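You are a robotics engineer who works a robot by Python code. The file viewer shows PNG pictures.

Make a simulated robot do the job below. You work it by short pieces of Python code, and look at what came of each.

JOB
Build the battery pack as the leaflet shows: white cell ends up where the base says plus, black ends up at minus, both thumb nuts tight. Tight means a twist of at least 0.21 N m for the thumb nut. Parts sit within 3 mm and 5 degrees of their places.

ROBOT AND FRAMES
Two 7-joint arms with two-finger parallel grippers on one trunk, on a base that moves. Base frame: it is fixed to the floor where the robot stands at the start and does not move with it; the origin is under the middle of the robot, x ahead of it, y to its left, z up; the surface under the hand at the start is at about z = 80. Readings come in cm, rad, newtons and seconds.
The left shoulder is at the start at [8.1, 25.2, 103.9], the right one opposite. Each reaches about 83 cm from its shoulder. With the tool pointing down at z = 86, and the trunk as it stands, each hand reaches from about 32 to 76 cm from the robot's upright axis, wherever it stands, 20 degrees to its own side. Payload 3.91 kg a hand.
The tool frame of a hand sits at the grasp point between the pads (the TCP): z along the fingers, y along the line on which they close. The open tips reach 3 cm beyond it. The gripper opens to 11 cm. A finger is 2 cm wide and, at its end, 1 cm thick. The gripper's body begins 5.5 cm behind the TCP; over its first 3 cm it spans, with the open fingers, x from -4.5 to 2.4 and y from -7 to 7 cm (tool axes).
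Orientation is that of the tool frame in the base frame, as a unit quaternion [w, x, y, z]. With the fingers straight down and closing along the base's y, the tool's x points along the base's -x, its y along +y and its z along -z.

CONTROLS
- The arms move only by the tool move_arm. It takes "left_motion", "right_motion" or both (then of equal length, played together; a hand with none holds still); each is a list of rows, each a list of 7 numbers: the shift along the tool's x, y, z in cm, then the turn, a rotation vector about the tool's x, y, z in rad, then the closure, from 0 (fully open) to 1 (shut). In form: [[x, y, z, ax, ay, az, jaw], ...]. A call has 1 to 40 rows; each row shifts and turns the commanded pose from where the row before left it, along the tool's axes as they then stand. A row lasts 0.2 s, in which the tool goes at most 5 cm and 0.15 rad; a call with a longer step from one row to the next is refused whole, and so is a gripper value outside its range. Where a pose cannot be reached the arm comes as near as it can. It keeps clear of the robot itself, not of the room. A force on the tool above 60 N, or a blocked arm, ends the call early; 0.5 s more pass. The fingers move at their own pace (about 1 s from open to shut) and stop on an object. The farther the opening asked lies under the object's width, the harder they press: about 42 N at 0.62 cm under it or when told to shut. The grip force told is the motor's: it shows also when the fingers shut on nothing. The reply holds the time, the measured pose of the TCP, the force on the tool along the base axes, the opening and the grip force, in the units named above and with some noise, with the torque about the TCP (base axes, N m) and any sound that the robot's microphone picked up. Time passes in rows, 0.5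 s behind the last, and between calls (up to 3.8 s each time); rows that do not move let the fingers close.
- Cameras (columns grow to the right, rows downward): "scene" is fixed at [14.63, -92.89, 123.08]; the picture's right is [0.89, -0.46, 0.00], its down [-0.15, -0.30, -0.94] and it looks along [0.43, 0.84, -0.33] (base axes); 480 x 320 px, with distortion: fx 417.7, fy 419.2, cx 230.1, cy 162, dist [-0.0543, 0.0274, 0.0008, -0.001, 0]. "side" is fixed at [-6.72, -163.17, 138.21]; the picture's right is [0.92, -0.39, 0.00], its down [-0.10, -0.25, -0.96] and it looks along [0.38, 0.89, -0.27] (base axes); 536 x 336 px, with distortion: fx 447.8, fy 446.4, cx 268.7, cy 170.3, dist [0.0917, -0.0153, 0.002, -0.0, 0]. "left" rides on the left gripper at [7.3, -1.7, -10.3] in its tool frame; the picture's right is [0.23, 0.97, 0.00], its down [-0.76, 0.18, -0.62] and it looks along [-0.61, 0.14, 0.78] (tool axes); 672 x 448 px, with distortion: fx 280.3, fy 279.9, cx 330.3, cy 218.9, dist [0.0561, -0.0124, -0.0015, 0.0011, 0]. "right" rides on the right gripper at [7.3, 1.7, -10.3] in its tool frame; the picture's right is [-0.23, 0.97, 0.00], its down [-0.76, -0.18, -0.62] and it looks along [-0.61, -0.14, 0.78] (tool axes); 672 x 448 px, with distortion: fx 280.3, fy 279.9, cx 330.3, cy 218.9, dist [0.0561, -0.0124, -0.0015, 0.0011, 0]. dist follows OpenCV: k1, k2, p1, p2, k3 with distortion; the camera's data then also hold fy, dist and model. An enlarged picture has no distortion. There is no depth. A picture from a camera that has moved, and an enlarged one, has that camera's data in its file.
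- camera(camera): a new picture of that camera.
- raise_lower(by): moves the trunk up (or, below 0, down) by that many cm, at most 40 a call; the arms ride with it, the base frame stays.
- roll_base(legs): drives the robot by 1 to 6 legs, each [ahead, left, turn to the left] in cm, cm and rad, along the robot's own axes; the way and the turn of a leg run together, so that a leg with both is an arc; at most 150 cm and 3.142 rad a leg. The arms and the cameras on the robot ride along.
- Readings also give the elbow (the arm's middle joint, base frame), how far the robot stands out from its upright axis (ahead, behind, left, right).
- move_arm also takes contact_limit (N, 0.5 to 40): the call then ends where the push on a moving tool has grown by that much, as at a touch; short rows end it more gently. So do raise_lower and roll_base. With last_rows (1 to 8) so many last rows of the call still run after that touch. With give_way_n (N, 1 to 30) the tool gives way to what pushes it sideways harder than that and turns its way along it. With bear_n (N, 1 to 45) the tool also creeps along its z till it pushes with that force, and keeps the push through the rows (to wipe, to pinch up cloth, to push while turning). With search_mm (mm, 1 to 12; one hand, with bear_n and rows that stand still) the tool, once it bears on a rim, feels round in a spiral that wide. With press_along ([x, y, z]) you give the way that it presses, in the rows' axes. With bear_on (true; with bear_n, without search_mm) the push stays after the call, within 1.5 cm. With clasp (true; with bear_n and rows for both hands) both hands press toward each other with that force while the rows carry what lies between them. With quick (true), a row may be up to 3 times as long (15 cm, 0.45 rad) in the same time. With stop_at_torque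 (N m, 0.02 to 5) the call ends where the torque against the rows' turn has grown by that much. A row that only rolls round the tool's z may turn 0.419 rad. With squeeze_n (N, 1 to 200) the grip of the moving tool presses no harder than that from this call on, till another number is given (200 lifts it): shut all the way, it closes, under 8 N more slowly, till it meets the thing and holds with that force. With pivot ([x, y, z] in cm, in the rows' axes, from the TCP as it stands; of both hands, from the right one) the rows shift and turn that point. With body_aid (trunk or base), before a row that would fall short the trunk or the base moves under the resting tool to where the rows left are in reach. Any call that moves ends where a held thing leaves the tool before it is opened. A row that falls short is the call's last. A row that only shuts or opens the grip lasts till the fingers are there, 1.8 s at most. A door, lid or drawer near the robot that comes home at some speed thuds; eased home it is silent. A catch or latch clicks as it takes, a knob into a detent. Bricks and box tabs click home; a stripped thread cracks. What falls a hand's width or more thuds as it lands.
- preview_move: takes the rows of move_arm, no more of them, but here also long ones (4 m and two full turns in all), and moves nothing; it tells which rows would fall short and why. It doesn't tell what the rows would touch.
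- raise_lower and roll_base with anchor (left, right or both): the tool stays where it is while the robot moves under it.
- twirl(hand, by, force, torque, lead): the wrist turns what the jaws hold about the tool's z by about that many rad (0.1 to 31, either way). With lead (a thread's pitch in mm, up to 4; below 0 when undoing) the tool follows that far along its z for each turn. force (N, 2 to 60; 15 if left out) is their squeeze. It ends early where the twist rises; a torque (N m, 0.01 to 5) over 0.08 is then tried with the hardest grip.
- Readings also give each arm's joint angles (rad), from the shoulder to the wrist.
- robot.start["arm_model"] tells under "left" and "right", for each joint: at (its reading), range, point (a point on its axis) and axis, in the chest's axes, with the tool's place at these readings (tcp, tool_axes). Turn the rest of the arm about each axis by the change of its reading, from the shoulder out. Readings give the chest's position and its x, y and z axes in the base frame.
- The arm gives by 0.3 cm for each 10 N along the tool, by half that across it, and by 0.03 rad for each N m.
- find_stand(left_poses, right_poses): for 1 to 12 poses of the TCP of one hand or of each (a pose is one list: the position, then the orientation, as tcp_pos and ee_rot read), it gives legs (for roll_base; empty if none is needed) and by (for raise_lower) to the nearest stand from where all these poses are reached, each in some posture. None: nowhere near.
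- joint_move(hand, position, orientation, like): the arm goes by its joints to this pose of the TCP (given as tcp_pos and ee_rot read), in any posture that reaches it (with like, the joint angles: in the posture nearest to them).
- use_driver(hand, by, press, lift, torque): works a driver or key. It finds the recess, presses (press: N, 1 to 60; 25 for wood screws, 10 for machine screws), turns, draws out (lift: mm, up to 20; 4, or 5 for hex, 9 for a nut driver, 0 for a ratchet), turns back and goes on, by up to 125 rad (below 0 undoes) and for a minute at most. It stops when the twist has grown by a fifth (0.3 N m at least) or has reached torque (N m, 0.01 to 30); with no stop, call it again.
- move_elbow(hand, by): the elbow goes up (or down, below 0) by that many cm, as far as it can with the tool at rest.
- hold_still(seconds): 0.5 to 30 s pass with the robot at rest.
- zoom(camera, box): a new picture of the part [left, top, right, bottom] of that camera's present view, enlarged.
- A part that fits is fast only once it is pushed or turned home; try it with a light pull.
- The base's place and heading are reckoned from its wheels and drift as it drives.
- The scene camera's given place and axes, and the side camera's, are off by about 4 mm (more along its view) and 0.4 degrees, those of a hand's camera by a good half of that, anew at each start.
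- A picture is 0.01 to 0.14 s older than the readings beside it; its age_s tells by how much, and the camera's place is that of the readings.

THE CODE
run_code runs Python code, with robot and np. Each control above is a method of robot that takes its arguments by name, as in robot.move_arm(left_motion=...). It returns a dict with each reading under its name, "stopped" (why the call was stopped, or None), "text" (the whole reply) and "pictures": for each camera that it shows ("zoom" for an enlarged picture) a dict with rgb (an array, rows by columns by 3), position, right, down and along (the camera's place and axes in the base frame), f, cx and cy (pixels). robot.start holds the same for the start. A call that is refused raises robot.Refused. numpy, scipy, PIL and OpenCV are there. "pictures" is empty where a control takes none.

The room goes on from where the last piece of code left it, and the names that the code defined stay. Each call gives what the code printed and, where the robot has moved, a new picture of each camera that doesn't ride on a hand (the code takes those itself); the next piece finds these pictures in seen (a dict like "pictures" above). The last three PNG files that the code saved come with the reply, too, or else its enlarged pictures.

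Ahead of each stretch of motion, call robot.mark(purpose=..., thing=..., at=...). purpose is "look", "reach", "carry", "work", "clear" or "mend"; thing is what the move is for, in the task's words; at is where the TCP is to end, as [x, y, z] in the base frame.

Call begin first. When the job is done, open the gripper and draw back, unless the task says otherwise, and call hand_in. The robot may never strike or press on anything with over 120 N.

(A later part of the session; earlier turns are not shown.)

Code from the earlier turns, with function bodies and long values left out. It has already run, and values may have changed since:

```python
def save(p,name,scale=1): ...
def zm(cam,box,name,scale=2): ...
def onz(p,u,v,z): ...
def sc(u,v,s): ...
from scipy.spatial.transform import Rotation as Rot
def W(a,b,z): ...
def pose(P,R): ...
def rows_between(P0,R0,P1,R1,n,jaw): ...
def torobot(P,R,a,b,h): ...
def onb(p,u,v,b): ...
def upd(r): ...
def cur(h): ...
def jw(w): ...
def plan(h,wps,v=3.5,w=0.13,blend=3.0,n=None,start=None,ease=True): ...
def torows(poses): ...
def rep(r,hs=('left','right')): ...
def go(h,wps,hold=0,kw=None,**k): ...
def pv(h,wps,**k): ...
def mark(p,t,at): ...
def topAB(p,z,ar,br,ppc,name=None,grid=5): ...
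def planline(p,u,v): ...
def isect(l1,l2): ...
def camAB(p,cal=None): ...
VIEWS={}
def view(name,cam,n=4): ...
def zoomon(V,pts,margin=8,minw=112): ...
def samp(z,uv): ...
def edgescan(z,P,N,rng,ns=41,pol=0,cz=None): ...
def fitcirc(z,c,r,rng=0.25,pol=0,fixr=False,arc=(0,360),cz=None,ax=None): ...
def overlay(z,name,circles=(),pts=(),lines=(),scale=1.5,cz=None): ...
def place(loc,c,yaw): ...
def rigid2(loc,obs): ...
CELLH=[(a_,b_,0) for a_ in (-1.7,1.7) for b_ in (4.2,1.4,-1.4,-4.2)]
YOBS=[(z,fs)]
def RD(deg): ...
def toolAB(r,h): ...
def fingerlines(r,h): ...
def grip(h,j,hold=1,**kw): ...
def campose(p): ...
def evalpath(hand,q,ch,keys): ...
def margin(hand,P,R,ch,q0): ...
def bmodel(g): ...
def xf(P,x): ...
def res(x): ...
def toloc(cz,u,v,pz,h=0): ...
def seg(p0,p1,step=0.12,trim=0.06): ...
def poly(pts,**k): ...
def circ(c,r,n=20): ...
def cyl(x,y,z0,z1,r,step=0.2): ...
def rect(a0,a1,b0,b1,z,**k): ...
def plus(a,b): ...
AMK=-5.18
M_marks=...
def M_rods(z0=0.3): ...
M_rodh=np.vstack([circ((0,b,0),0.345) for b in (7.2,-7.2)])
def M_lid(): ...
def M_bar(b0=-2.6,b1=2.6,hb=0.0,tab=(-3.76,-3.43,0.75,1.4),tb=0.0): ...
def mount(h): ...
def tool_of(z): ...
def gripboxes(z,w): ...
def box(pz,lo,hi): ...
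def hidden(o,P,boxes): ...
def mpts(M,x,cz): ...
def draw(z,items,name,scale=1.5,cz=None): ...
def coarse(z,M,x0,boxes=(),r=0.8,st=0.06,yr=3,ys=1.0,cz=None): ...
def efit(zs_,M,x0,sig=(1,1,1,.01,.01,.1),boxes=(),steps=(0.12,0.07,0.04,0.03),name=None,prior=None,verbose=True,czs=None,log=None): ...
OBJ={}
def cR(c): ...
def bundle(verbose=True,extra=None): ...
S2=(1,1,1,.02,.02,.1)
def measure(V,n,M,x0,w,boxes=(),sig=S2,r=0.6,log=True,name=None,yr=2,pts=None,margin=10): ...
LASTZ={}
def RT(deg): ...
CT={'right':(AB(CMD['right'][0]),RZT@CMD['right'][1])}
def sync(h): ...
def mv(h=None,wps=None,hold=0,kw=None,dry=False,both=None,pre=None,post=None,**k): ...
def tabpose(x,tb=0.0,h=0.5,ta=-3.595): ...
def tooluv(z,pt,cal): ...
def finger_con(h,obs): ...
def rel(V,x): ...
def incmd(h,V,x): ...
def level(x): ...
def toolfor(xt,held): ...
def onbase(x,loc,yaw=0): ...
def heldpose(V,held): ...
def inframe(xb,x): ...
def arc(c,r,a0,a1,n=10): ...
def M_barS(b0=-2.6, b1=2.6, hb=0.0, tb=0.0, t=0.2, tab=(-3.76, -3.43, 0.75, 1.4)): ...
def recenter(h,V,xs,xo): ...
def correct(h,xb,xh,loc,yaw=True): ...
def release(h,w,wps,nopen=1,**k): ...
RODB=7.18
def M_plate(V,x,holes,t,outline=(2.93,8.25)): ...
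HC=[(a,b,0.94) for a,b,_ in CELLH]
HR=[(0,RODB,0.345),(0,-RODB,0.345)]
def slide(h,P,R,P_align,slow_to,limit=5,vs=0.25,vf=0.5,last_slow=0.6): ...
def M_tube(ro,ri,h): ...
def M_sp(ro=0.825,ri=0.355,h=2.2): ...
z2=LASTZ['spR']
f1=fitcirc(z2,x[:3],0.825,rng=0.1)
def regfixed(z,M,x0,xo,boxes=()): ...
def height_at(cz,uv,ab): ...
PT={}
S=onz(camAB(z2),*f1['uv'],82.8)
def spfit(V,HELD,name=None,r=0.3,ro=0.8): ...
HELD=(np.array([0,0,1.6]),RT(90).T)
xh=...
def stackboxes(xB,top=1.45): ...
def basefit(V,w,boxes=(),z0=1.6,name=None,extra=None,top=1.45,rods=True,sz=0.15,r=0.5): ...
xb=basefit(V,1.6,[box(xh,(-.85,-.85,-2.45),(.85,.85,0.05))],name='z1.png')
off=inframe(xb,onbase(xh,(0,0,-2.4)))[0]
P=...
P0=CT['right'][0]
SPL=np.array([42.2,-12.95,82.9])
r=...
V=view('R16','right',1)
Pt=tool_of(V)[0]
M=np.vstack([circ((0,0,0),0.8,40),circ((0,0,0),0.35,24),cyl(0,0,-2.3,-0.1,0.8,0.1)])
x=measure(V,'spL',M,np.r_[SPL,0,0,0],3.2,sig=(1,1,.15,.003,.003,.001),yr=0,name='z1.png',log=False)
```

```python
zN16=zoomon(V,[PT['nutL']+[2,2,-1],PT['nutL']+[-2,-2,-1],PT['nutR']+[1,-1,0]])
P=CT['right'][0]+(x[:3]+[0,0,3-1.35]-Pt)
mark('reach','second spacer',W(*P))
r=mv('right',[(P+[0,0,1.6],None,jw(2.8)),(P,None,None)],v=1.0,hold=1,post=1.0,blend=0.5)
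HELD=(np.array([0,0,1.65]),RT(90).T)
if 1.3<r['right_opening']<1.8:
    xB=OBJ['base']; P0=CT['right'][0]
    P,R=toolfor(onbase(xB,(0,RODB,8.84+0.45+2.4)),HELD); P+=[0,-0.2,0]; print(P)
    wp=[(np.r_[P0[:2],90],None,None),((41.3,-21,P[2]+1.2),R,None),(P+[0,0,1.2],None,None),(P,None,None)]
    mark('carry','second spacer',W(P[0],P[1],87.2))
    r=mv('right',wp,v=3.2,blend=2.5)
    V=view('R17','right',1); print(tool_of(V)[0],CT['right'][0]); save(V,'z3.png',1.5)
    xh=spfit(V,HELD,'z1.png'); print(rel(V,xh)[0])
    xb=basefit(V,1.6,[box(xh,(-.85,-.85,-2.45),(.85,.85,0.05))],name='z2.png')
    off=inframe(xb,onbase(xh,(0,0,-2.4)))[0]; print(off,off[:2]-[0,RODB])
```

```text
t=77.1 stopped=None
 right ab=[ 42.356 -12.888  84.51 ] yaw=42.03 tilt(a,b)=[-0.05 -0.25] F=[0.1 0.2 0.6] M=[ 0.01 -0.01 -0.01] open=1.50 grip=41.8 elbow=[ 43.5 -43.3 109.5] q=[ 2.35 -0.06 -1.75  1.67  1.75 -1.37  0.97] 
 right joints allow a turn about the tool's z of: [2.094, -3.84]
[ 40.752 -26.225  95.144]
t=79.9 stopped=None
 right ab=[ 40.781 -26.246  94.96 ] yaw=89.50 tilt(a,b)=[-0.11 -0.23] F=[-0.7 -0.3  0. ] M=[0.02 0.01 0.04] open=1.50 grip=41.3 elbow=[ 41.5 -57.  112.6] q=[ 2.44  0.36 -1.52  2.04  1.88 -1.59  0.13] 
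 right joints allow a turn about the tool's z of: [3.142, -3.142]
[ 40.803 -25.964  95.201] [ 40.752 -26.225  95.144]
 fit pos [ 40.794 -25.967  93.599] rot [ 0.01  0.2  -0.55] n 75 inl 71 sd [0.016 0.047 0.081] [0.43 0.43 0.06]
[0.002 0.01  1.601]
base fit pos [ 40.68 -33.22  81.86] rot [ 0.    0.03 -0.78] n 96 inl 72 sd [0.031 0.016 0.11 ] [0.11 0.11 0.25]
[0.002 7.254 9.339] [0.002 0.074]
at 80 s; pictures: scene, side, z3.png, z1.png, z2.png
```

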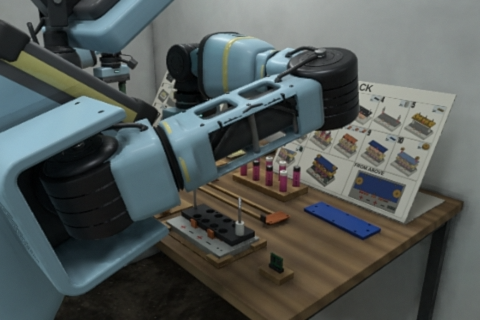

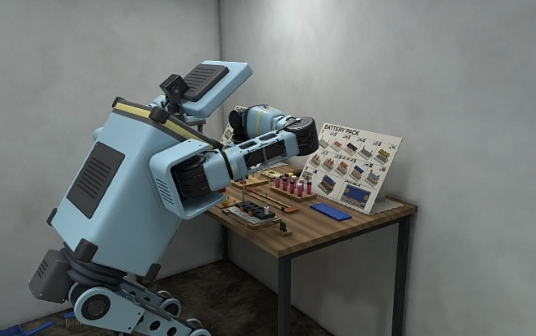

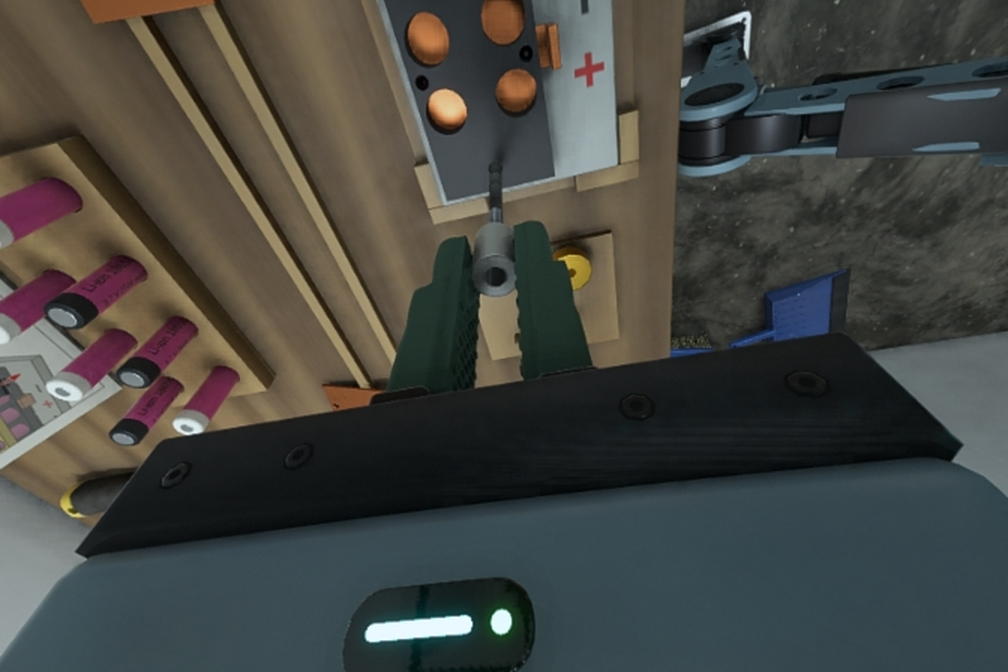

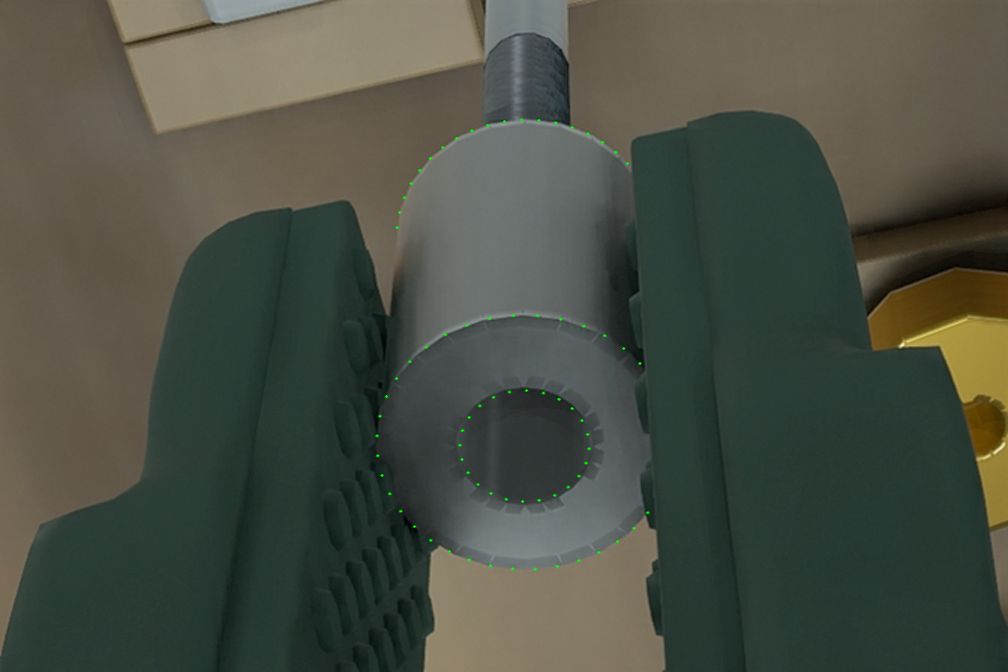

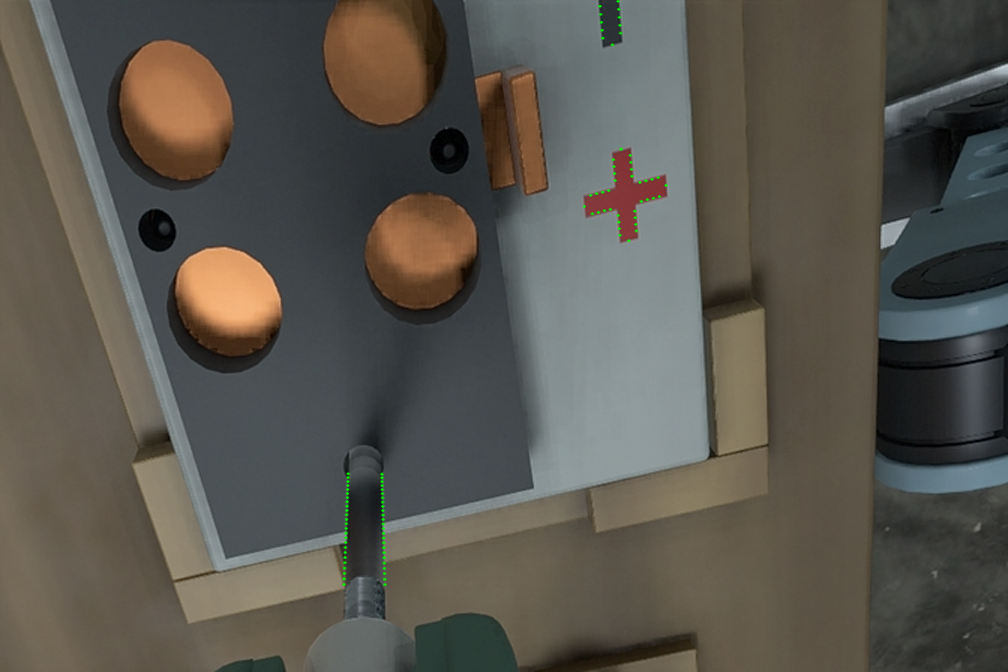

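```python
zrack=zoomon(V,[(63,-30,82),(69,-30,87),(69,-15,87),(63,-14,87),(63,-14,82)]); save(zrack,'z1.png',1.5)
P,R=correct('right',xb,xh,(0,RODB,1.4+2.4+0.05),yaw=False); print(P-CT['right'][0]); z0=CT['right'][0][2]
mark('carry','second spacer',W(*P))
r=slide('right',P,R,np.r_[P[:2],z0-0.1],z0-1.0,limit=4)
zm('scene',[165,180,255,240],'z2.png')
V=view('R18','right',1); save(V,'z3.png',1.5)
```

```text
[-0.014 -0.073 -7.889]
t=84.6 stopped=None
 right ab=[ 40.91  -26.266  87.12 ] yaw=89.50 tilt(a,b)=[-0.11 -0.23] F=[0.1 1.3 0.2] M=[-0.01  0.    0.02] open=1.50 grip=42.3 elbow=[ 42.8 -57.  108.4] q=[ 2.31  0.36 -1.64  2.09  1.68 -1.49  0.17] 
 right joints allow a turn about the tool's z of: [2.793, -3.142]
at 85 s; pictures: scene, side, z1.png, z2.png, z3.png
```

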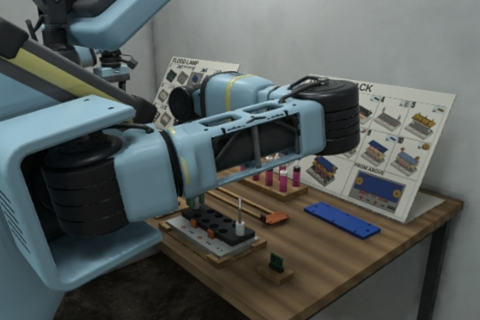

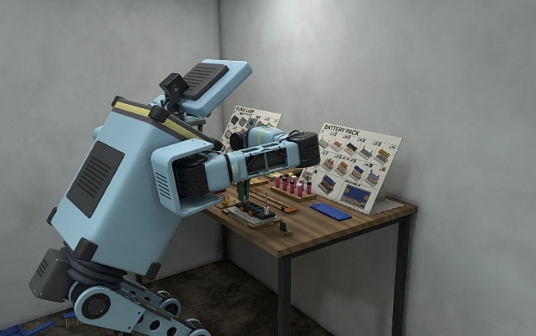

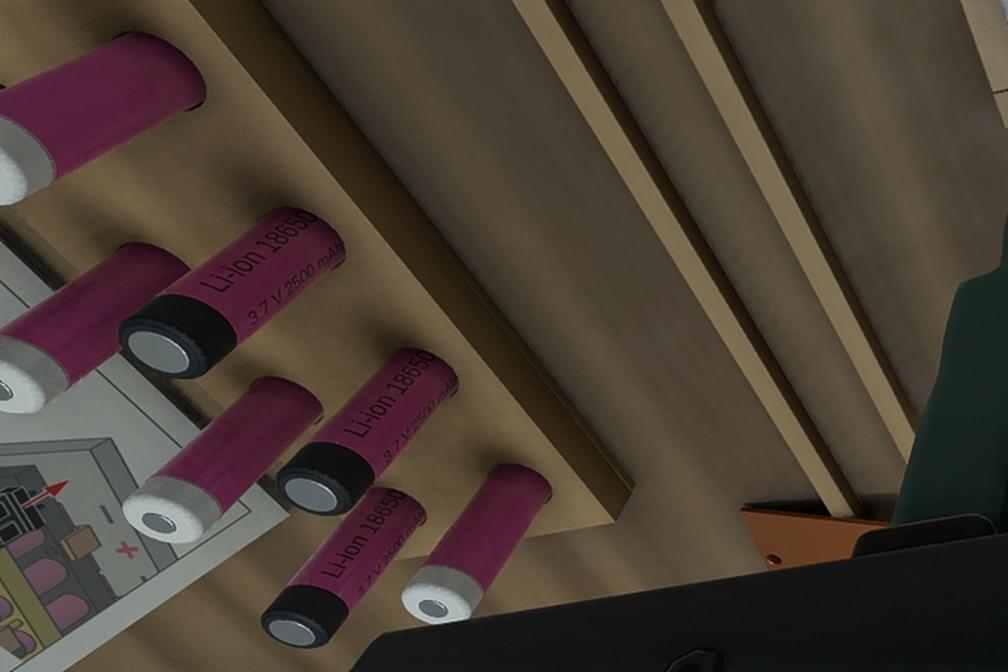

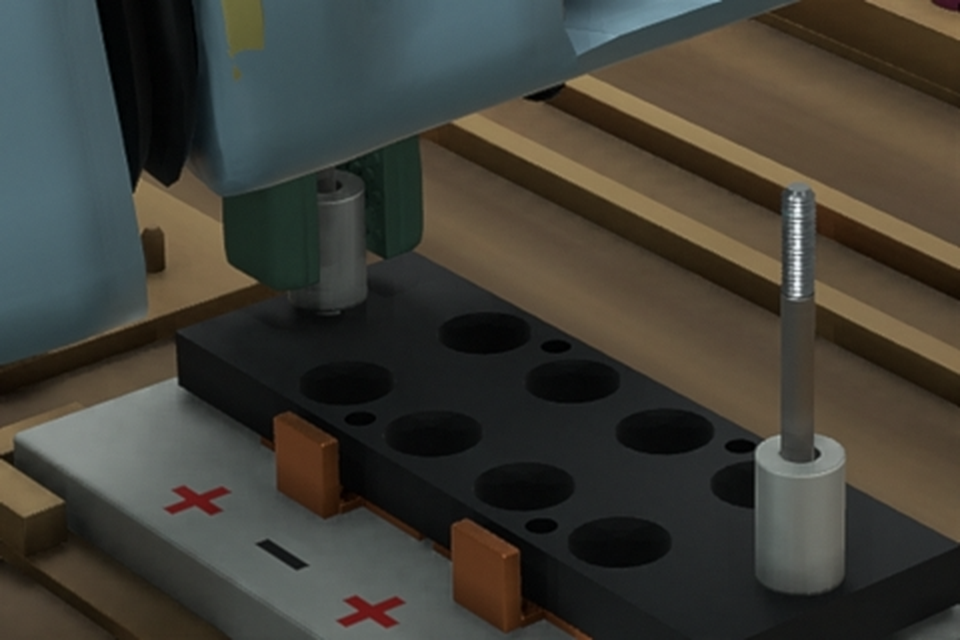

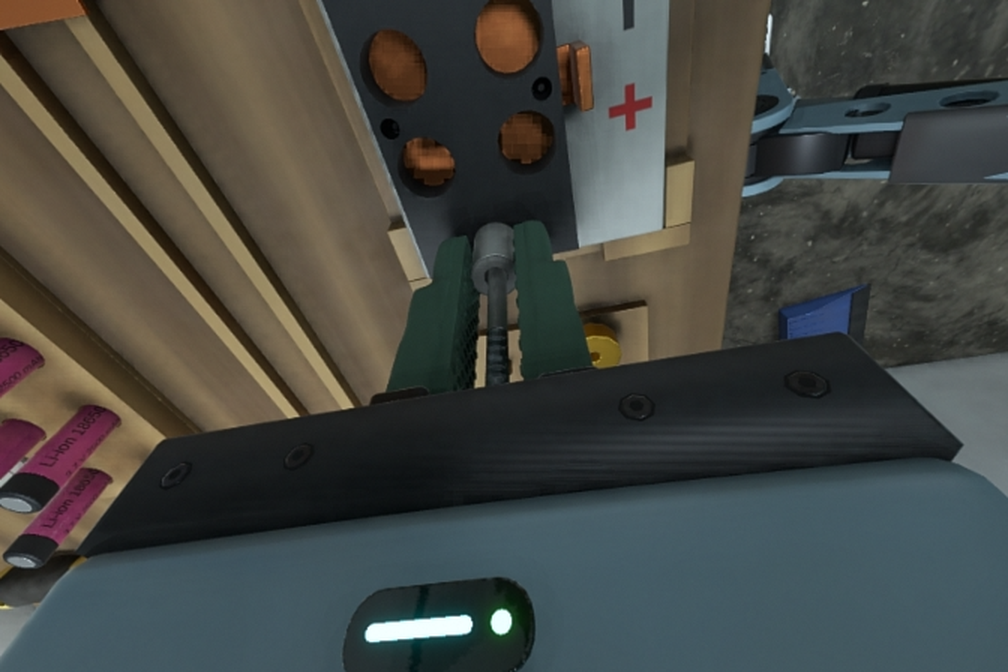

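```python
for z_,f_ in YOBS:
    V_=VIEWS[z_['name']]; x0=np.r_[89.3,71.35,81.25,0,0,np.radians(1.6)]; bx=gripboxes(V_,8.0)
    M=M_plate(V_,x0,HC+HR,1.2); efit(z_,M,coarse(z_,M,x0,bx,r=0.5,yr=0),S2,bx,log='yel_table')
bundle()
P0=CT['right'][0]; xB=OBJ['base']
YH=(np.array([0,0,1.9]),RT(90).T)
PL,RL=toolfor(onbase(xB,(5,0,8.84+1.0+1.2)),YH); print(PL)
sync('left')
jobs={'right':[((47,-32,97),None,None),((58,-54,104),RT(90),jw(3.4))],'left':[((50,-5,97.5),RL,None),(PL,None,None)]}
mark('clear','second spacer',W(*(P0+[0,0,7])))
r=release('right',3.6,[(P0+[0,0,7.2],None,None)],v=2.8)
mv(both=jobs,dry=True,v=4)
```

```text
yel_table fit pos [89.291 71.267 81.342] rot [-0.25 -0.24  1.63] n 580 inl 456 sd [0.003 0.007 0.03 ] [0.18 0.22 0.04]
yel_table fit pos [89.295 71.363 81.354] rot [-0.46 -0.03  1.53] n 585 inl 453 sd [0.004 0.007 0.019] [0.12 0.19 0.05]
CAL right [0.045 0.113 0.244] [-0.   -0.12  0.04] sd [0.028 0.028 0.062] [0.05 0.09 0.1 ]
CAL left [0.003 0.002 0.   ] [-0.34  0.01 -0.01] sd [0.2 0.2 0.2] [0.13 0.21 0.24] rms 0.6
   bar1 [ 54.172 -16.111  80.971] 9.47
   bar2 [ 54.879 -25.616  80.921] 1.2
   base [ 40.68  -33.221  81.808] -0.64
   black [ 50.892 -50.2    81.118] 3.48
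   lid [ 64.855 -46.568  80.745] -4.97
   yel_table [89.255 71.444 81.393] 1.59
[ 45.68  -33.277  94.748]
t=86.3 stopped=None
 right ab=[ 40.664 -26.486  94.57 ] yaw=89.50 tilt(a,b)=[-0.11 -0.23] F=[ 0.9 -0.1 -1. ] M=[ 0.01 -0.05  0.  ] open=3.59 grip=0.0 elbow=[ 41.5 -57.3 112.3] q=[ 2.44  0.37 -1.53  2.05  1.87 -1.58  0.14] 
 right joints allow a turn about the tool's z of: [3.142, -3.142]
19 every row is in reach
at 86 s; pictures: scene, side
```

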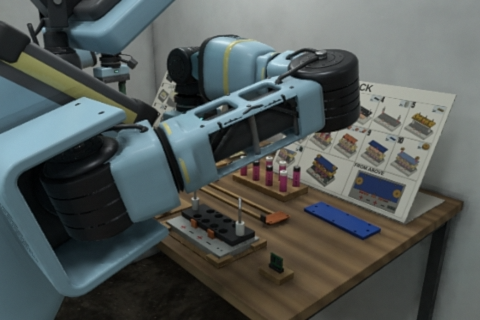

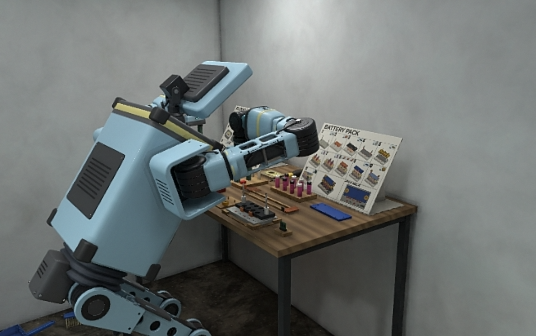

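```python
mark('carry','yellow cell holder',W(xB[0],xB[1],88.7))
r=mv(both=jobs,v=4)
V=view('L1','left',1); print(tool_of(V)[0],CT['left'][0]); save(V,'z3.png',1.5)
gb=gripboxes(V,5.88); x0=heldpose(V,YH); My=M_plate(V,x0,HC+HR,1.2)
zs3=[zoomon(V,[onbase(x0,p)[:3] for p in ((3,-7.5,0),(-3,-7.5,0),(3,-1,0),(-3,-1,0))]),zoomon(V,[onbase(x0,p)[:3] for p in ((3,-2,0),(-3,-2,0),(3,5,0),(-3,5,0))])]
xh=efit(zs3,My,coarse(zs3[0],My,x0,gb,r=0.4,yr=1),(1,1,1,.02,.02,.1),gb,name='z1.png',steps=(0.2,0.12,0.07,0.04,0.03)); YH=rel(V,xh); print(YH[0],np.degrees(Rot.from_matrix(RT(90)@YH[1]).as_rotvec()))
def spboxes(xB): return [box(xB,(-.85,b-.85,1.4),(.85,b+.85,3.85)) for b in (RODB,-RODB)]
xb=basefit(V,5.88,[box(xh,(-2.98,-8.3,-1.25),(2.98,8.3,0.05))]+spboxes(xB),z0=4.0,name='z2.png',r=0.7); print(inframe(xb,xh))
```

```text
t=90.6 stopped=None
 right ab=[ 57.926 -54.005 103.96 ] yaw=89.75 tilt(a,b)=[-0.23  0.11] F=[-0.2 -0.4 -0.1] M=[0.03 0.   0.  ] open=3.45 grip=0.0 elbow=[ 34.3 -70.2 112.1] q=[ 2.49  0.83 -1.49  1.48  1.78 -1.92 -0.86]
 left ab=[ 45.517 -33.385  94.52 ] yaw=89.50 tilt(a,b)=[-0.07  0.09] F=[-0.3 -0.7 -0.3] M=[0.02 0.01 0.02] open=5.88 grip=42.0 elbow=[ 42.5  -2.6 111.6] q=[ 2.4  -0.07 -1.53  1.49 -1.34  1.61 -0.03] 
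 left joints allow a turn about the tool's z of: [2.967, -3.142] | right joints allow a turn about the tool's z of: [3.84, -2.094]
[ 45.664 -33.248  94.604] [ 45.68  -33.277  94.748]
 fit pos [ 45.715 -33.242  92.761] rot [ 0.26 -0.03 -0.57] n 753 inl 540 sd [0.003 0.007 0.011] [0.1  0.14 0.05]
[ 0.    -0.052  1.843] [ 0.076 -0.06  -0.163]
base fit pos [ 40.673 -33.331  81.951] rot [ 0.04  0.01 -0.71] n 170 inl 139 sd [0.016 0.009 0.035] [0.08 0.1  0.07]
(array([ 5.038,  0.158, 10.811]), array([ 0.216, -0.038,  0.138]))
at 91 s; pictures: scene, side, z3.png, z1.png, z2.png
```

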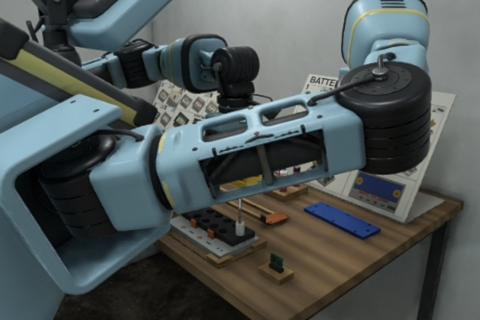

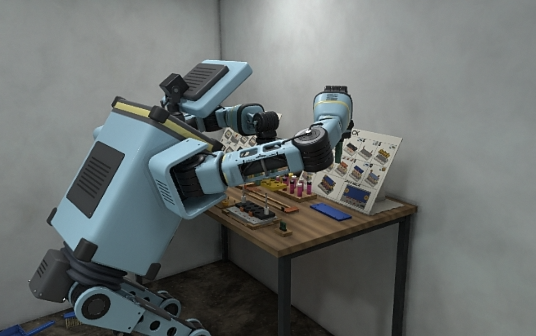

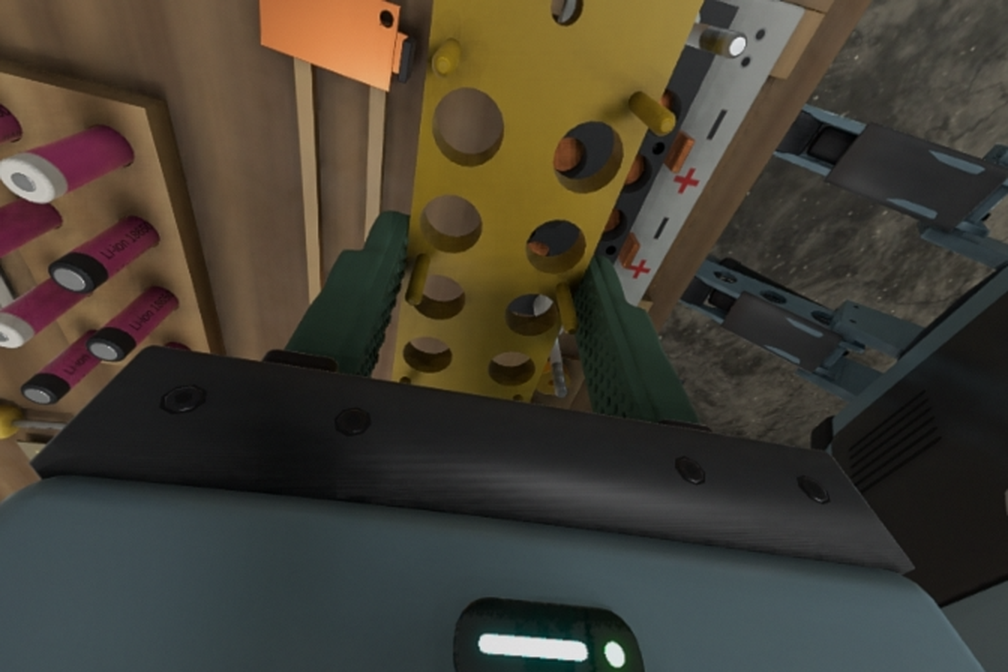

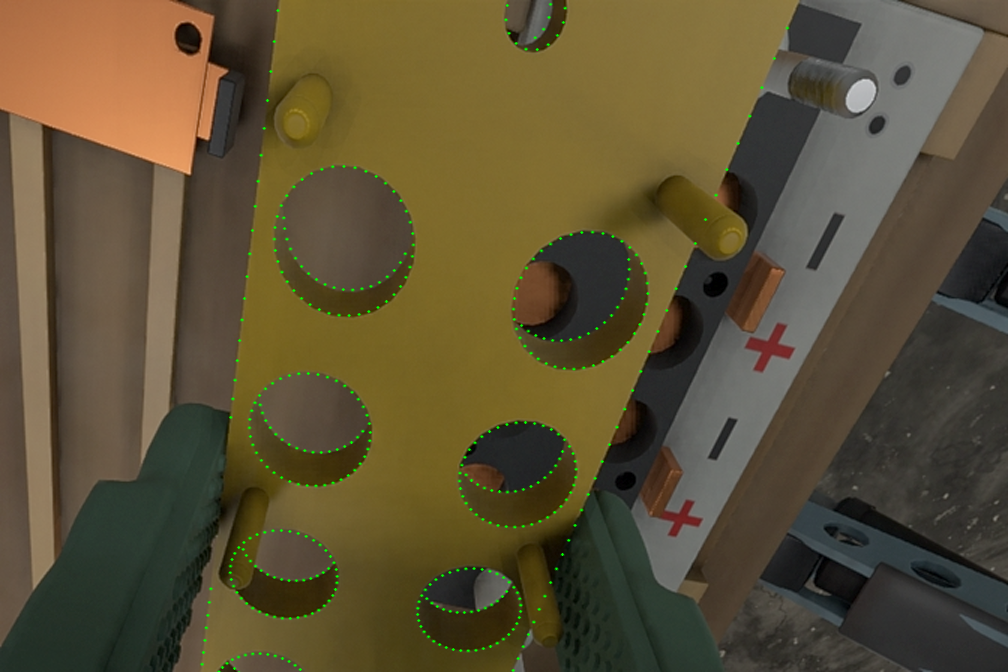

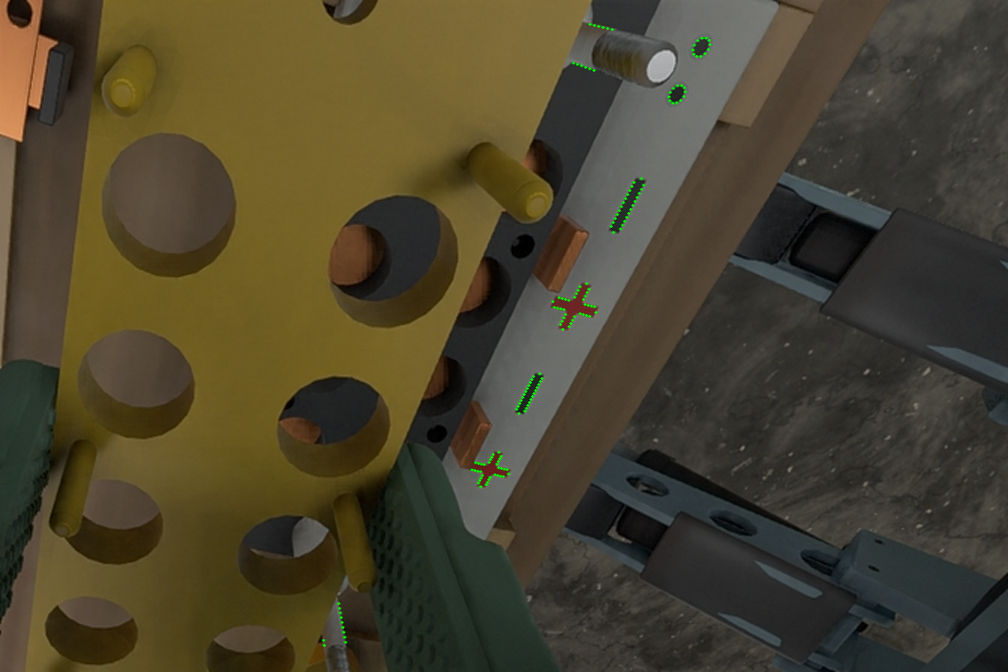

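```python
z=LASTZ['base']; cz=camAB(z); print('rod top',toloc(cz,*sc(662,65,1.5),xb,8.84))
cz1=camAB(zs3[0])
for uv,ab in (((729,239),(-2.38,-5.8)),((296,124),(2.38,-5.8)),((240,579),(2.38,0)),((548,637),(-2.38,0))):
    print([toloc(cz1,*sc(*uv,1.5),xh,h_).round(2) for h_ in (2.4,2.6,2.8)])
P,R=correct('left',xb,xh,(0,0,8.84+0.35+1.2)); print(P-CT['left'][0])
mark('carry','yellow cell holder',W(P[0],P[1],88.7))
r=mv('left',[(P+[0,0,0.4],R,None),(P,None,None)],v=1.5,blend=0.2)
V=view('L2','left',1); print(tool_of(V)[0],CT['left'][0]); xh=heldpose(V,YH)
z=zoomon(V,[onbase(xh,p)[:3] for p in ((3,-7.5,0),(-4,-7.5,0),(3,-1,0),(-4,-1,0))]); draw(z,[(M_rodh,xh,()),(np.vstack([M_marks,circ((0,-RODB,8.84),0.2)]),xb,())],'z1.png')
VR=view('R19','right',1); zR=zoomon(VR,[(40.7,-42,81.8),(35,-42,81.8),(44,-41,93),(37,-34,93)]); save(zR,'z2.png',1.5)
zm('side',[225,170,285,208],'z3.png')
```

```text
rod top [-0.04  -7.207  8.84 ]
[array([-2.36, -5.81,  2.4 ]), array([-2.28, -5.84,  2.6 ]), array([-2.2 , -5.87,  2.8 ])]
[array([ 2.37, -5.8 ,  2.4 ]), array([ 2.36, -5.83,  2.6 ]), array([ 2.34, -5.86,  2.8 ])]
[array([ 2.29, -0.11,  2.4 ]), array([ 2.27, -0.26,  2.6 ]), array([ 2.26, -0.41,  2.8 ])]
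[array([-2.33, -0.11,  2.4 ]), array([-2.25, -0.26,  2.6 ]), array([-2.17, -0.4 ,  2.8 ])]
[-5.04  -0.096 -0.42 ]
t=92.1 stopped=None
 left ab=[ 40.597 -33.491  94.19 ] yaw=89.50 tilt(a,b)=[0.02 0.16] F=[ 1.  -1.5 -1.4] M=[-0.01  0.    0.03] open=5.88 grip=42.2 elbow=[ 42.   -2.6 112. ] q=[ 2.4  -0.06 -1.52  1.66 -1.32  1.59  0.13] 
 left joints allow a turn about the tool's z of: [3.142, -2.967]
[ 40.594 -33.397  94.219] [ 40.64  -33.372  94.328]
at 92 s; pictures: scene, side, z1.png, z2.png, z3.png
```

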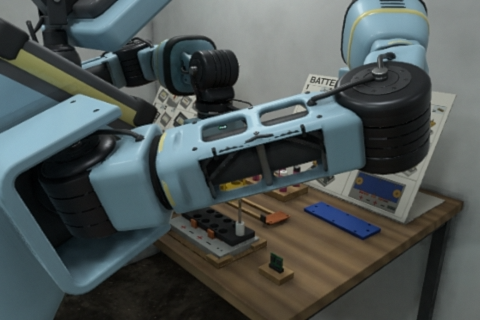

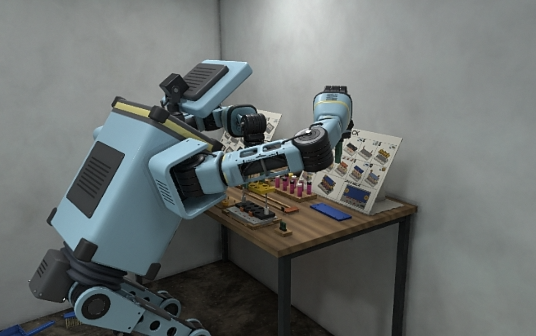

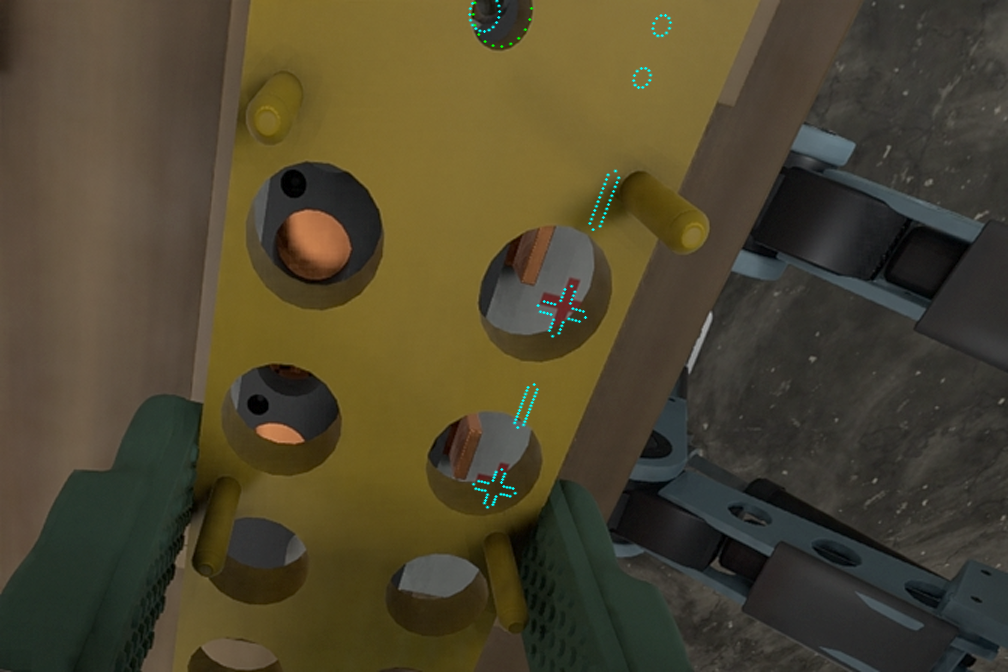

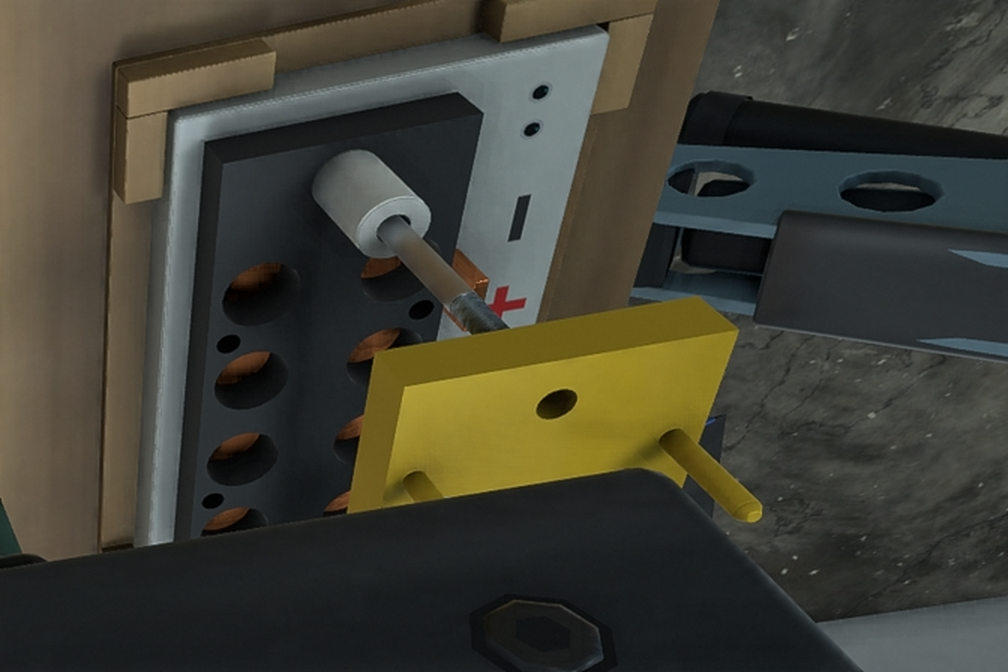

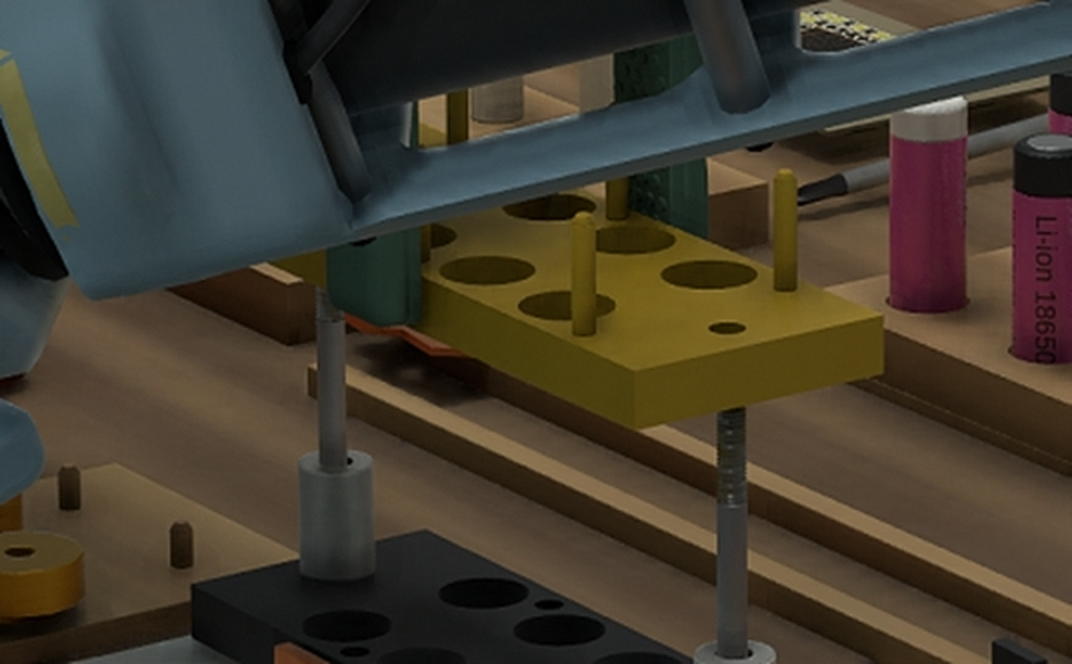

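```python
def thruholes(V,xh,M,xb,holes,t):
    """keep the points of M (base frame) that are seen through the plate's holes"""
    c=camAB(V); P,_=mpts(M,xb,c); Rh=Rot.from_rotvec(xh[3:6]).inv(); o=Rh.apply(c['position']-xh[:3]); Q=Rh.apply(P-xh[:3]); ok=np.zeros(len(P),bool)
    q0=o+(Q-o)*(o[2]/(o[2]-Q[:,2]))[:,None]; q1=o+(Q-o)*((o[2]+t)/(o[2]-Q[:,2]))[:,None]
    for a,b,r_ in holes: ok|=(np.linalg.norm(q0[:,:2]-[a,b],axis=1)<r_-0.08)&(np.linalg.norm(q1[:,:2]-[a,b],axis=1)<r_-0.08)
    ok|=(np.abs(q0[:,0])>3.0)&(np.abs(q1[:,0])>3.0)
    return M[ok]
V=VIEWS['L2']; xh=heldpose(V,YH); gb=gripboxes(V,5.88)
M=thruholes(V,xh,M_marks,xb,HC,1.2); z=zoomon(V,[onbase(xb,(AMK,b,0))[:3] for b in (-2.5,5)])
x1=efit(z,M,coarse(z,M,xb,gb,r=0.3,st=0.03,yr=0),(1,1,.08,.002,.002,.002),gb,prior=np.r_[xb[:2],xb[2]-0.0,xb[3:]],name='z1.png'); print('marks',inframe(x1,xh))
Mk=np.vstack([circ((a,b,1.4),0.29) for a in (2.38,-2.38) for b in (2.8,-2.8)]+[circ((a,b,1.4),0.94,40) for a,b,_ in CELLH]); M=thruholes(V,xh,Mk,xb,HC,1.2)
z=zoomon(V,[onbase(xb,(2,b,1.4))[:3] for b in (-3.5,4)]); x2=efit(z,M,coarse(z,M,xb,gb,r=0.3,st=0.03,yr=0),(1,1,.08,.002,.002,.002),gb,prior=xb,name='z2.png'); print('black',inframe(x2,xh))
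z=zoomon(V,[onbase(xh,(0,-RODB,0))[:3]]); draw(z,[(np.vstack([circ((0,-RODB,0),0.345),circ((0,-RODB,-1.2),0.345)]),xh,()),(np.vstack([circ((0,-RODB,8.84),0.2),circ((0,-RODB,8.74),0.3)]),x1,())],'z3.png')
```

```text
fit pos [ 40.641 -33.512  81.949] rot [ 0.04  0.01 -0.7 ] n 20 inl 16 sd [0.028 0.028 0.079] [0.11 0.11 0.11]
marks (array([-0.   ,  0.121, 10.426]), array([ 0.019, -0.031,  0.163]))
 fit pos [ 40.672 -33.601  81.955] rot [ 0.04  0.01 -0.69] n 83 inl 61 sd [0.009 0.02  0.051] [0.11 0.11 0.1 ]
black (array([-0.032,  0.209, 10.42 ]), array([ 0.021, -0.031,  0.149]))
at 92 s; pictures: z1.png, z2.png, z3.png
```

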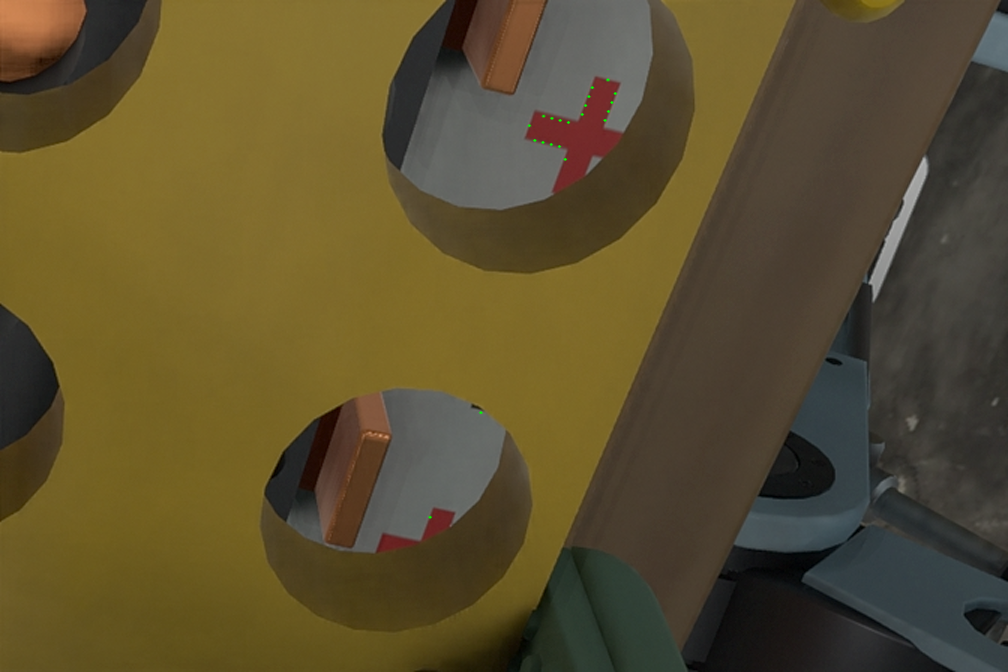

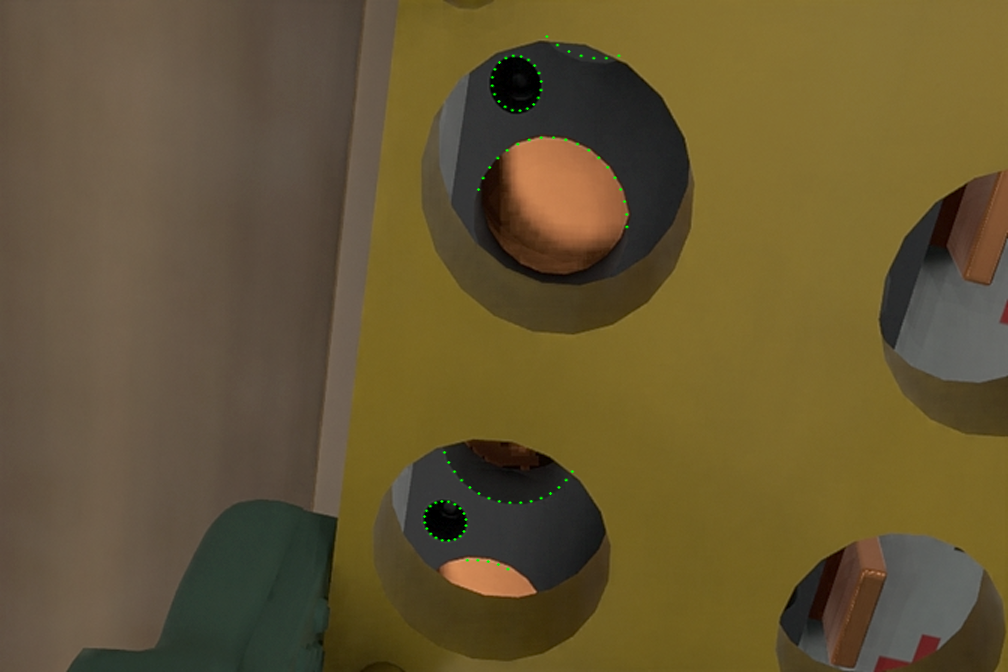

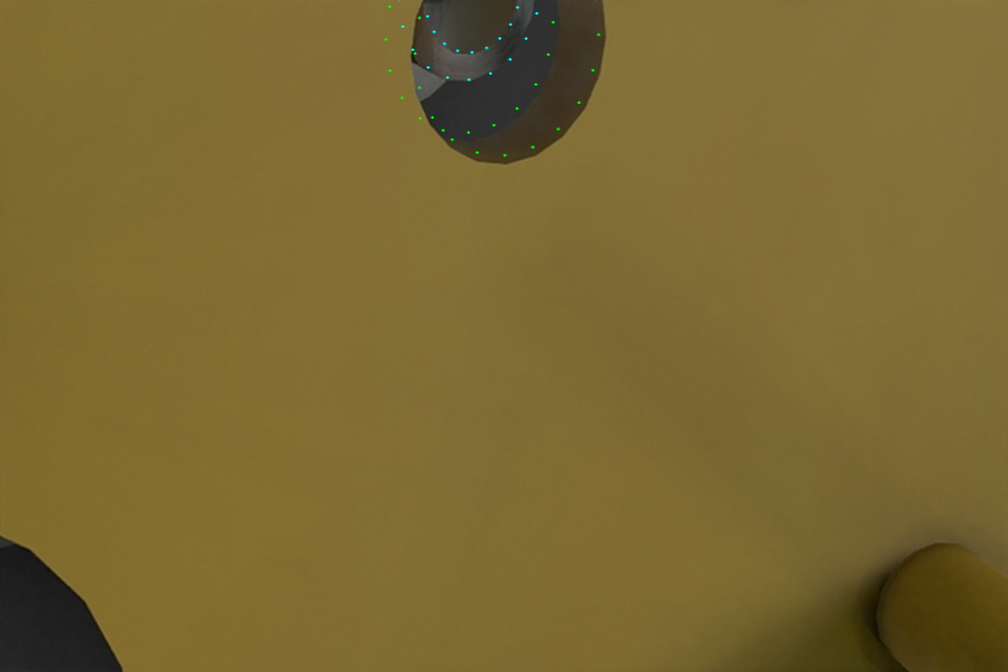

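```python
P,R=correct('left',x1,xh,(0,-0.015,5.02)); print(P-CT['left'][0]); z0=CT['left'][0][2]
mark('carry','yellow cell holder',W(*P))
r=slide('left',P,R,np.r_[P[:2],z0-0.1],z0-1.0,limit=5)
V=view('L3','left',1); save(V,'z1.png',1.5); print(tool_of(V)[0],CT['left'][0])
zm('side',[225,180,285,218],'z2.png')
VR=view('R20','right',1); zR=zoomon(VR,[(40.7,-42,81.8),(35,-42,81.8),(44,-41,89),(37,-30,89)]); save(zR,'z3.png',1.5)
```

```text
[-0.003 -0.132 -5.406]
t=94.9 stopped=stopped in row 11 (left hand): the force on the tool changed by as much as was asked; the commanded pose now lies on the row's line, as far along as the tool got
 left ab=[ 40.638 -33.623  91.91 ] yaw=89.02 tilt(a,b)=[-0.07  0.09] F=[-0.3 -0.3 -0.9] M=[ 0.08  0.03 -0.02] open=5.88 grip=41.9 elbow=[ 42.4  -2.9 110.6] q=[ 2.37 -0.07 -1.55  1.67 -1.36  1.56  0.13] 
 left joints allow a turn about the tool's z of: [3.142, -2.967] | stopped in row 11 (left hand): the force on the tool changed by as much as was asked; the commanded pose now lies on the row's line, as far along as the tool got
[ 40.737 -33.473  91.95 ] [ 40.687 -33.548  91.93 ]
at 95 s; pictures: scene, side, z1.png, z2.png, z3.png
```

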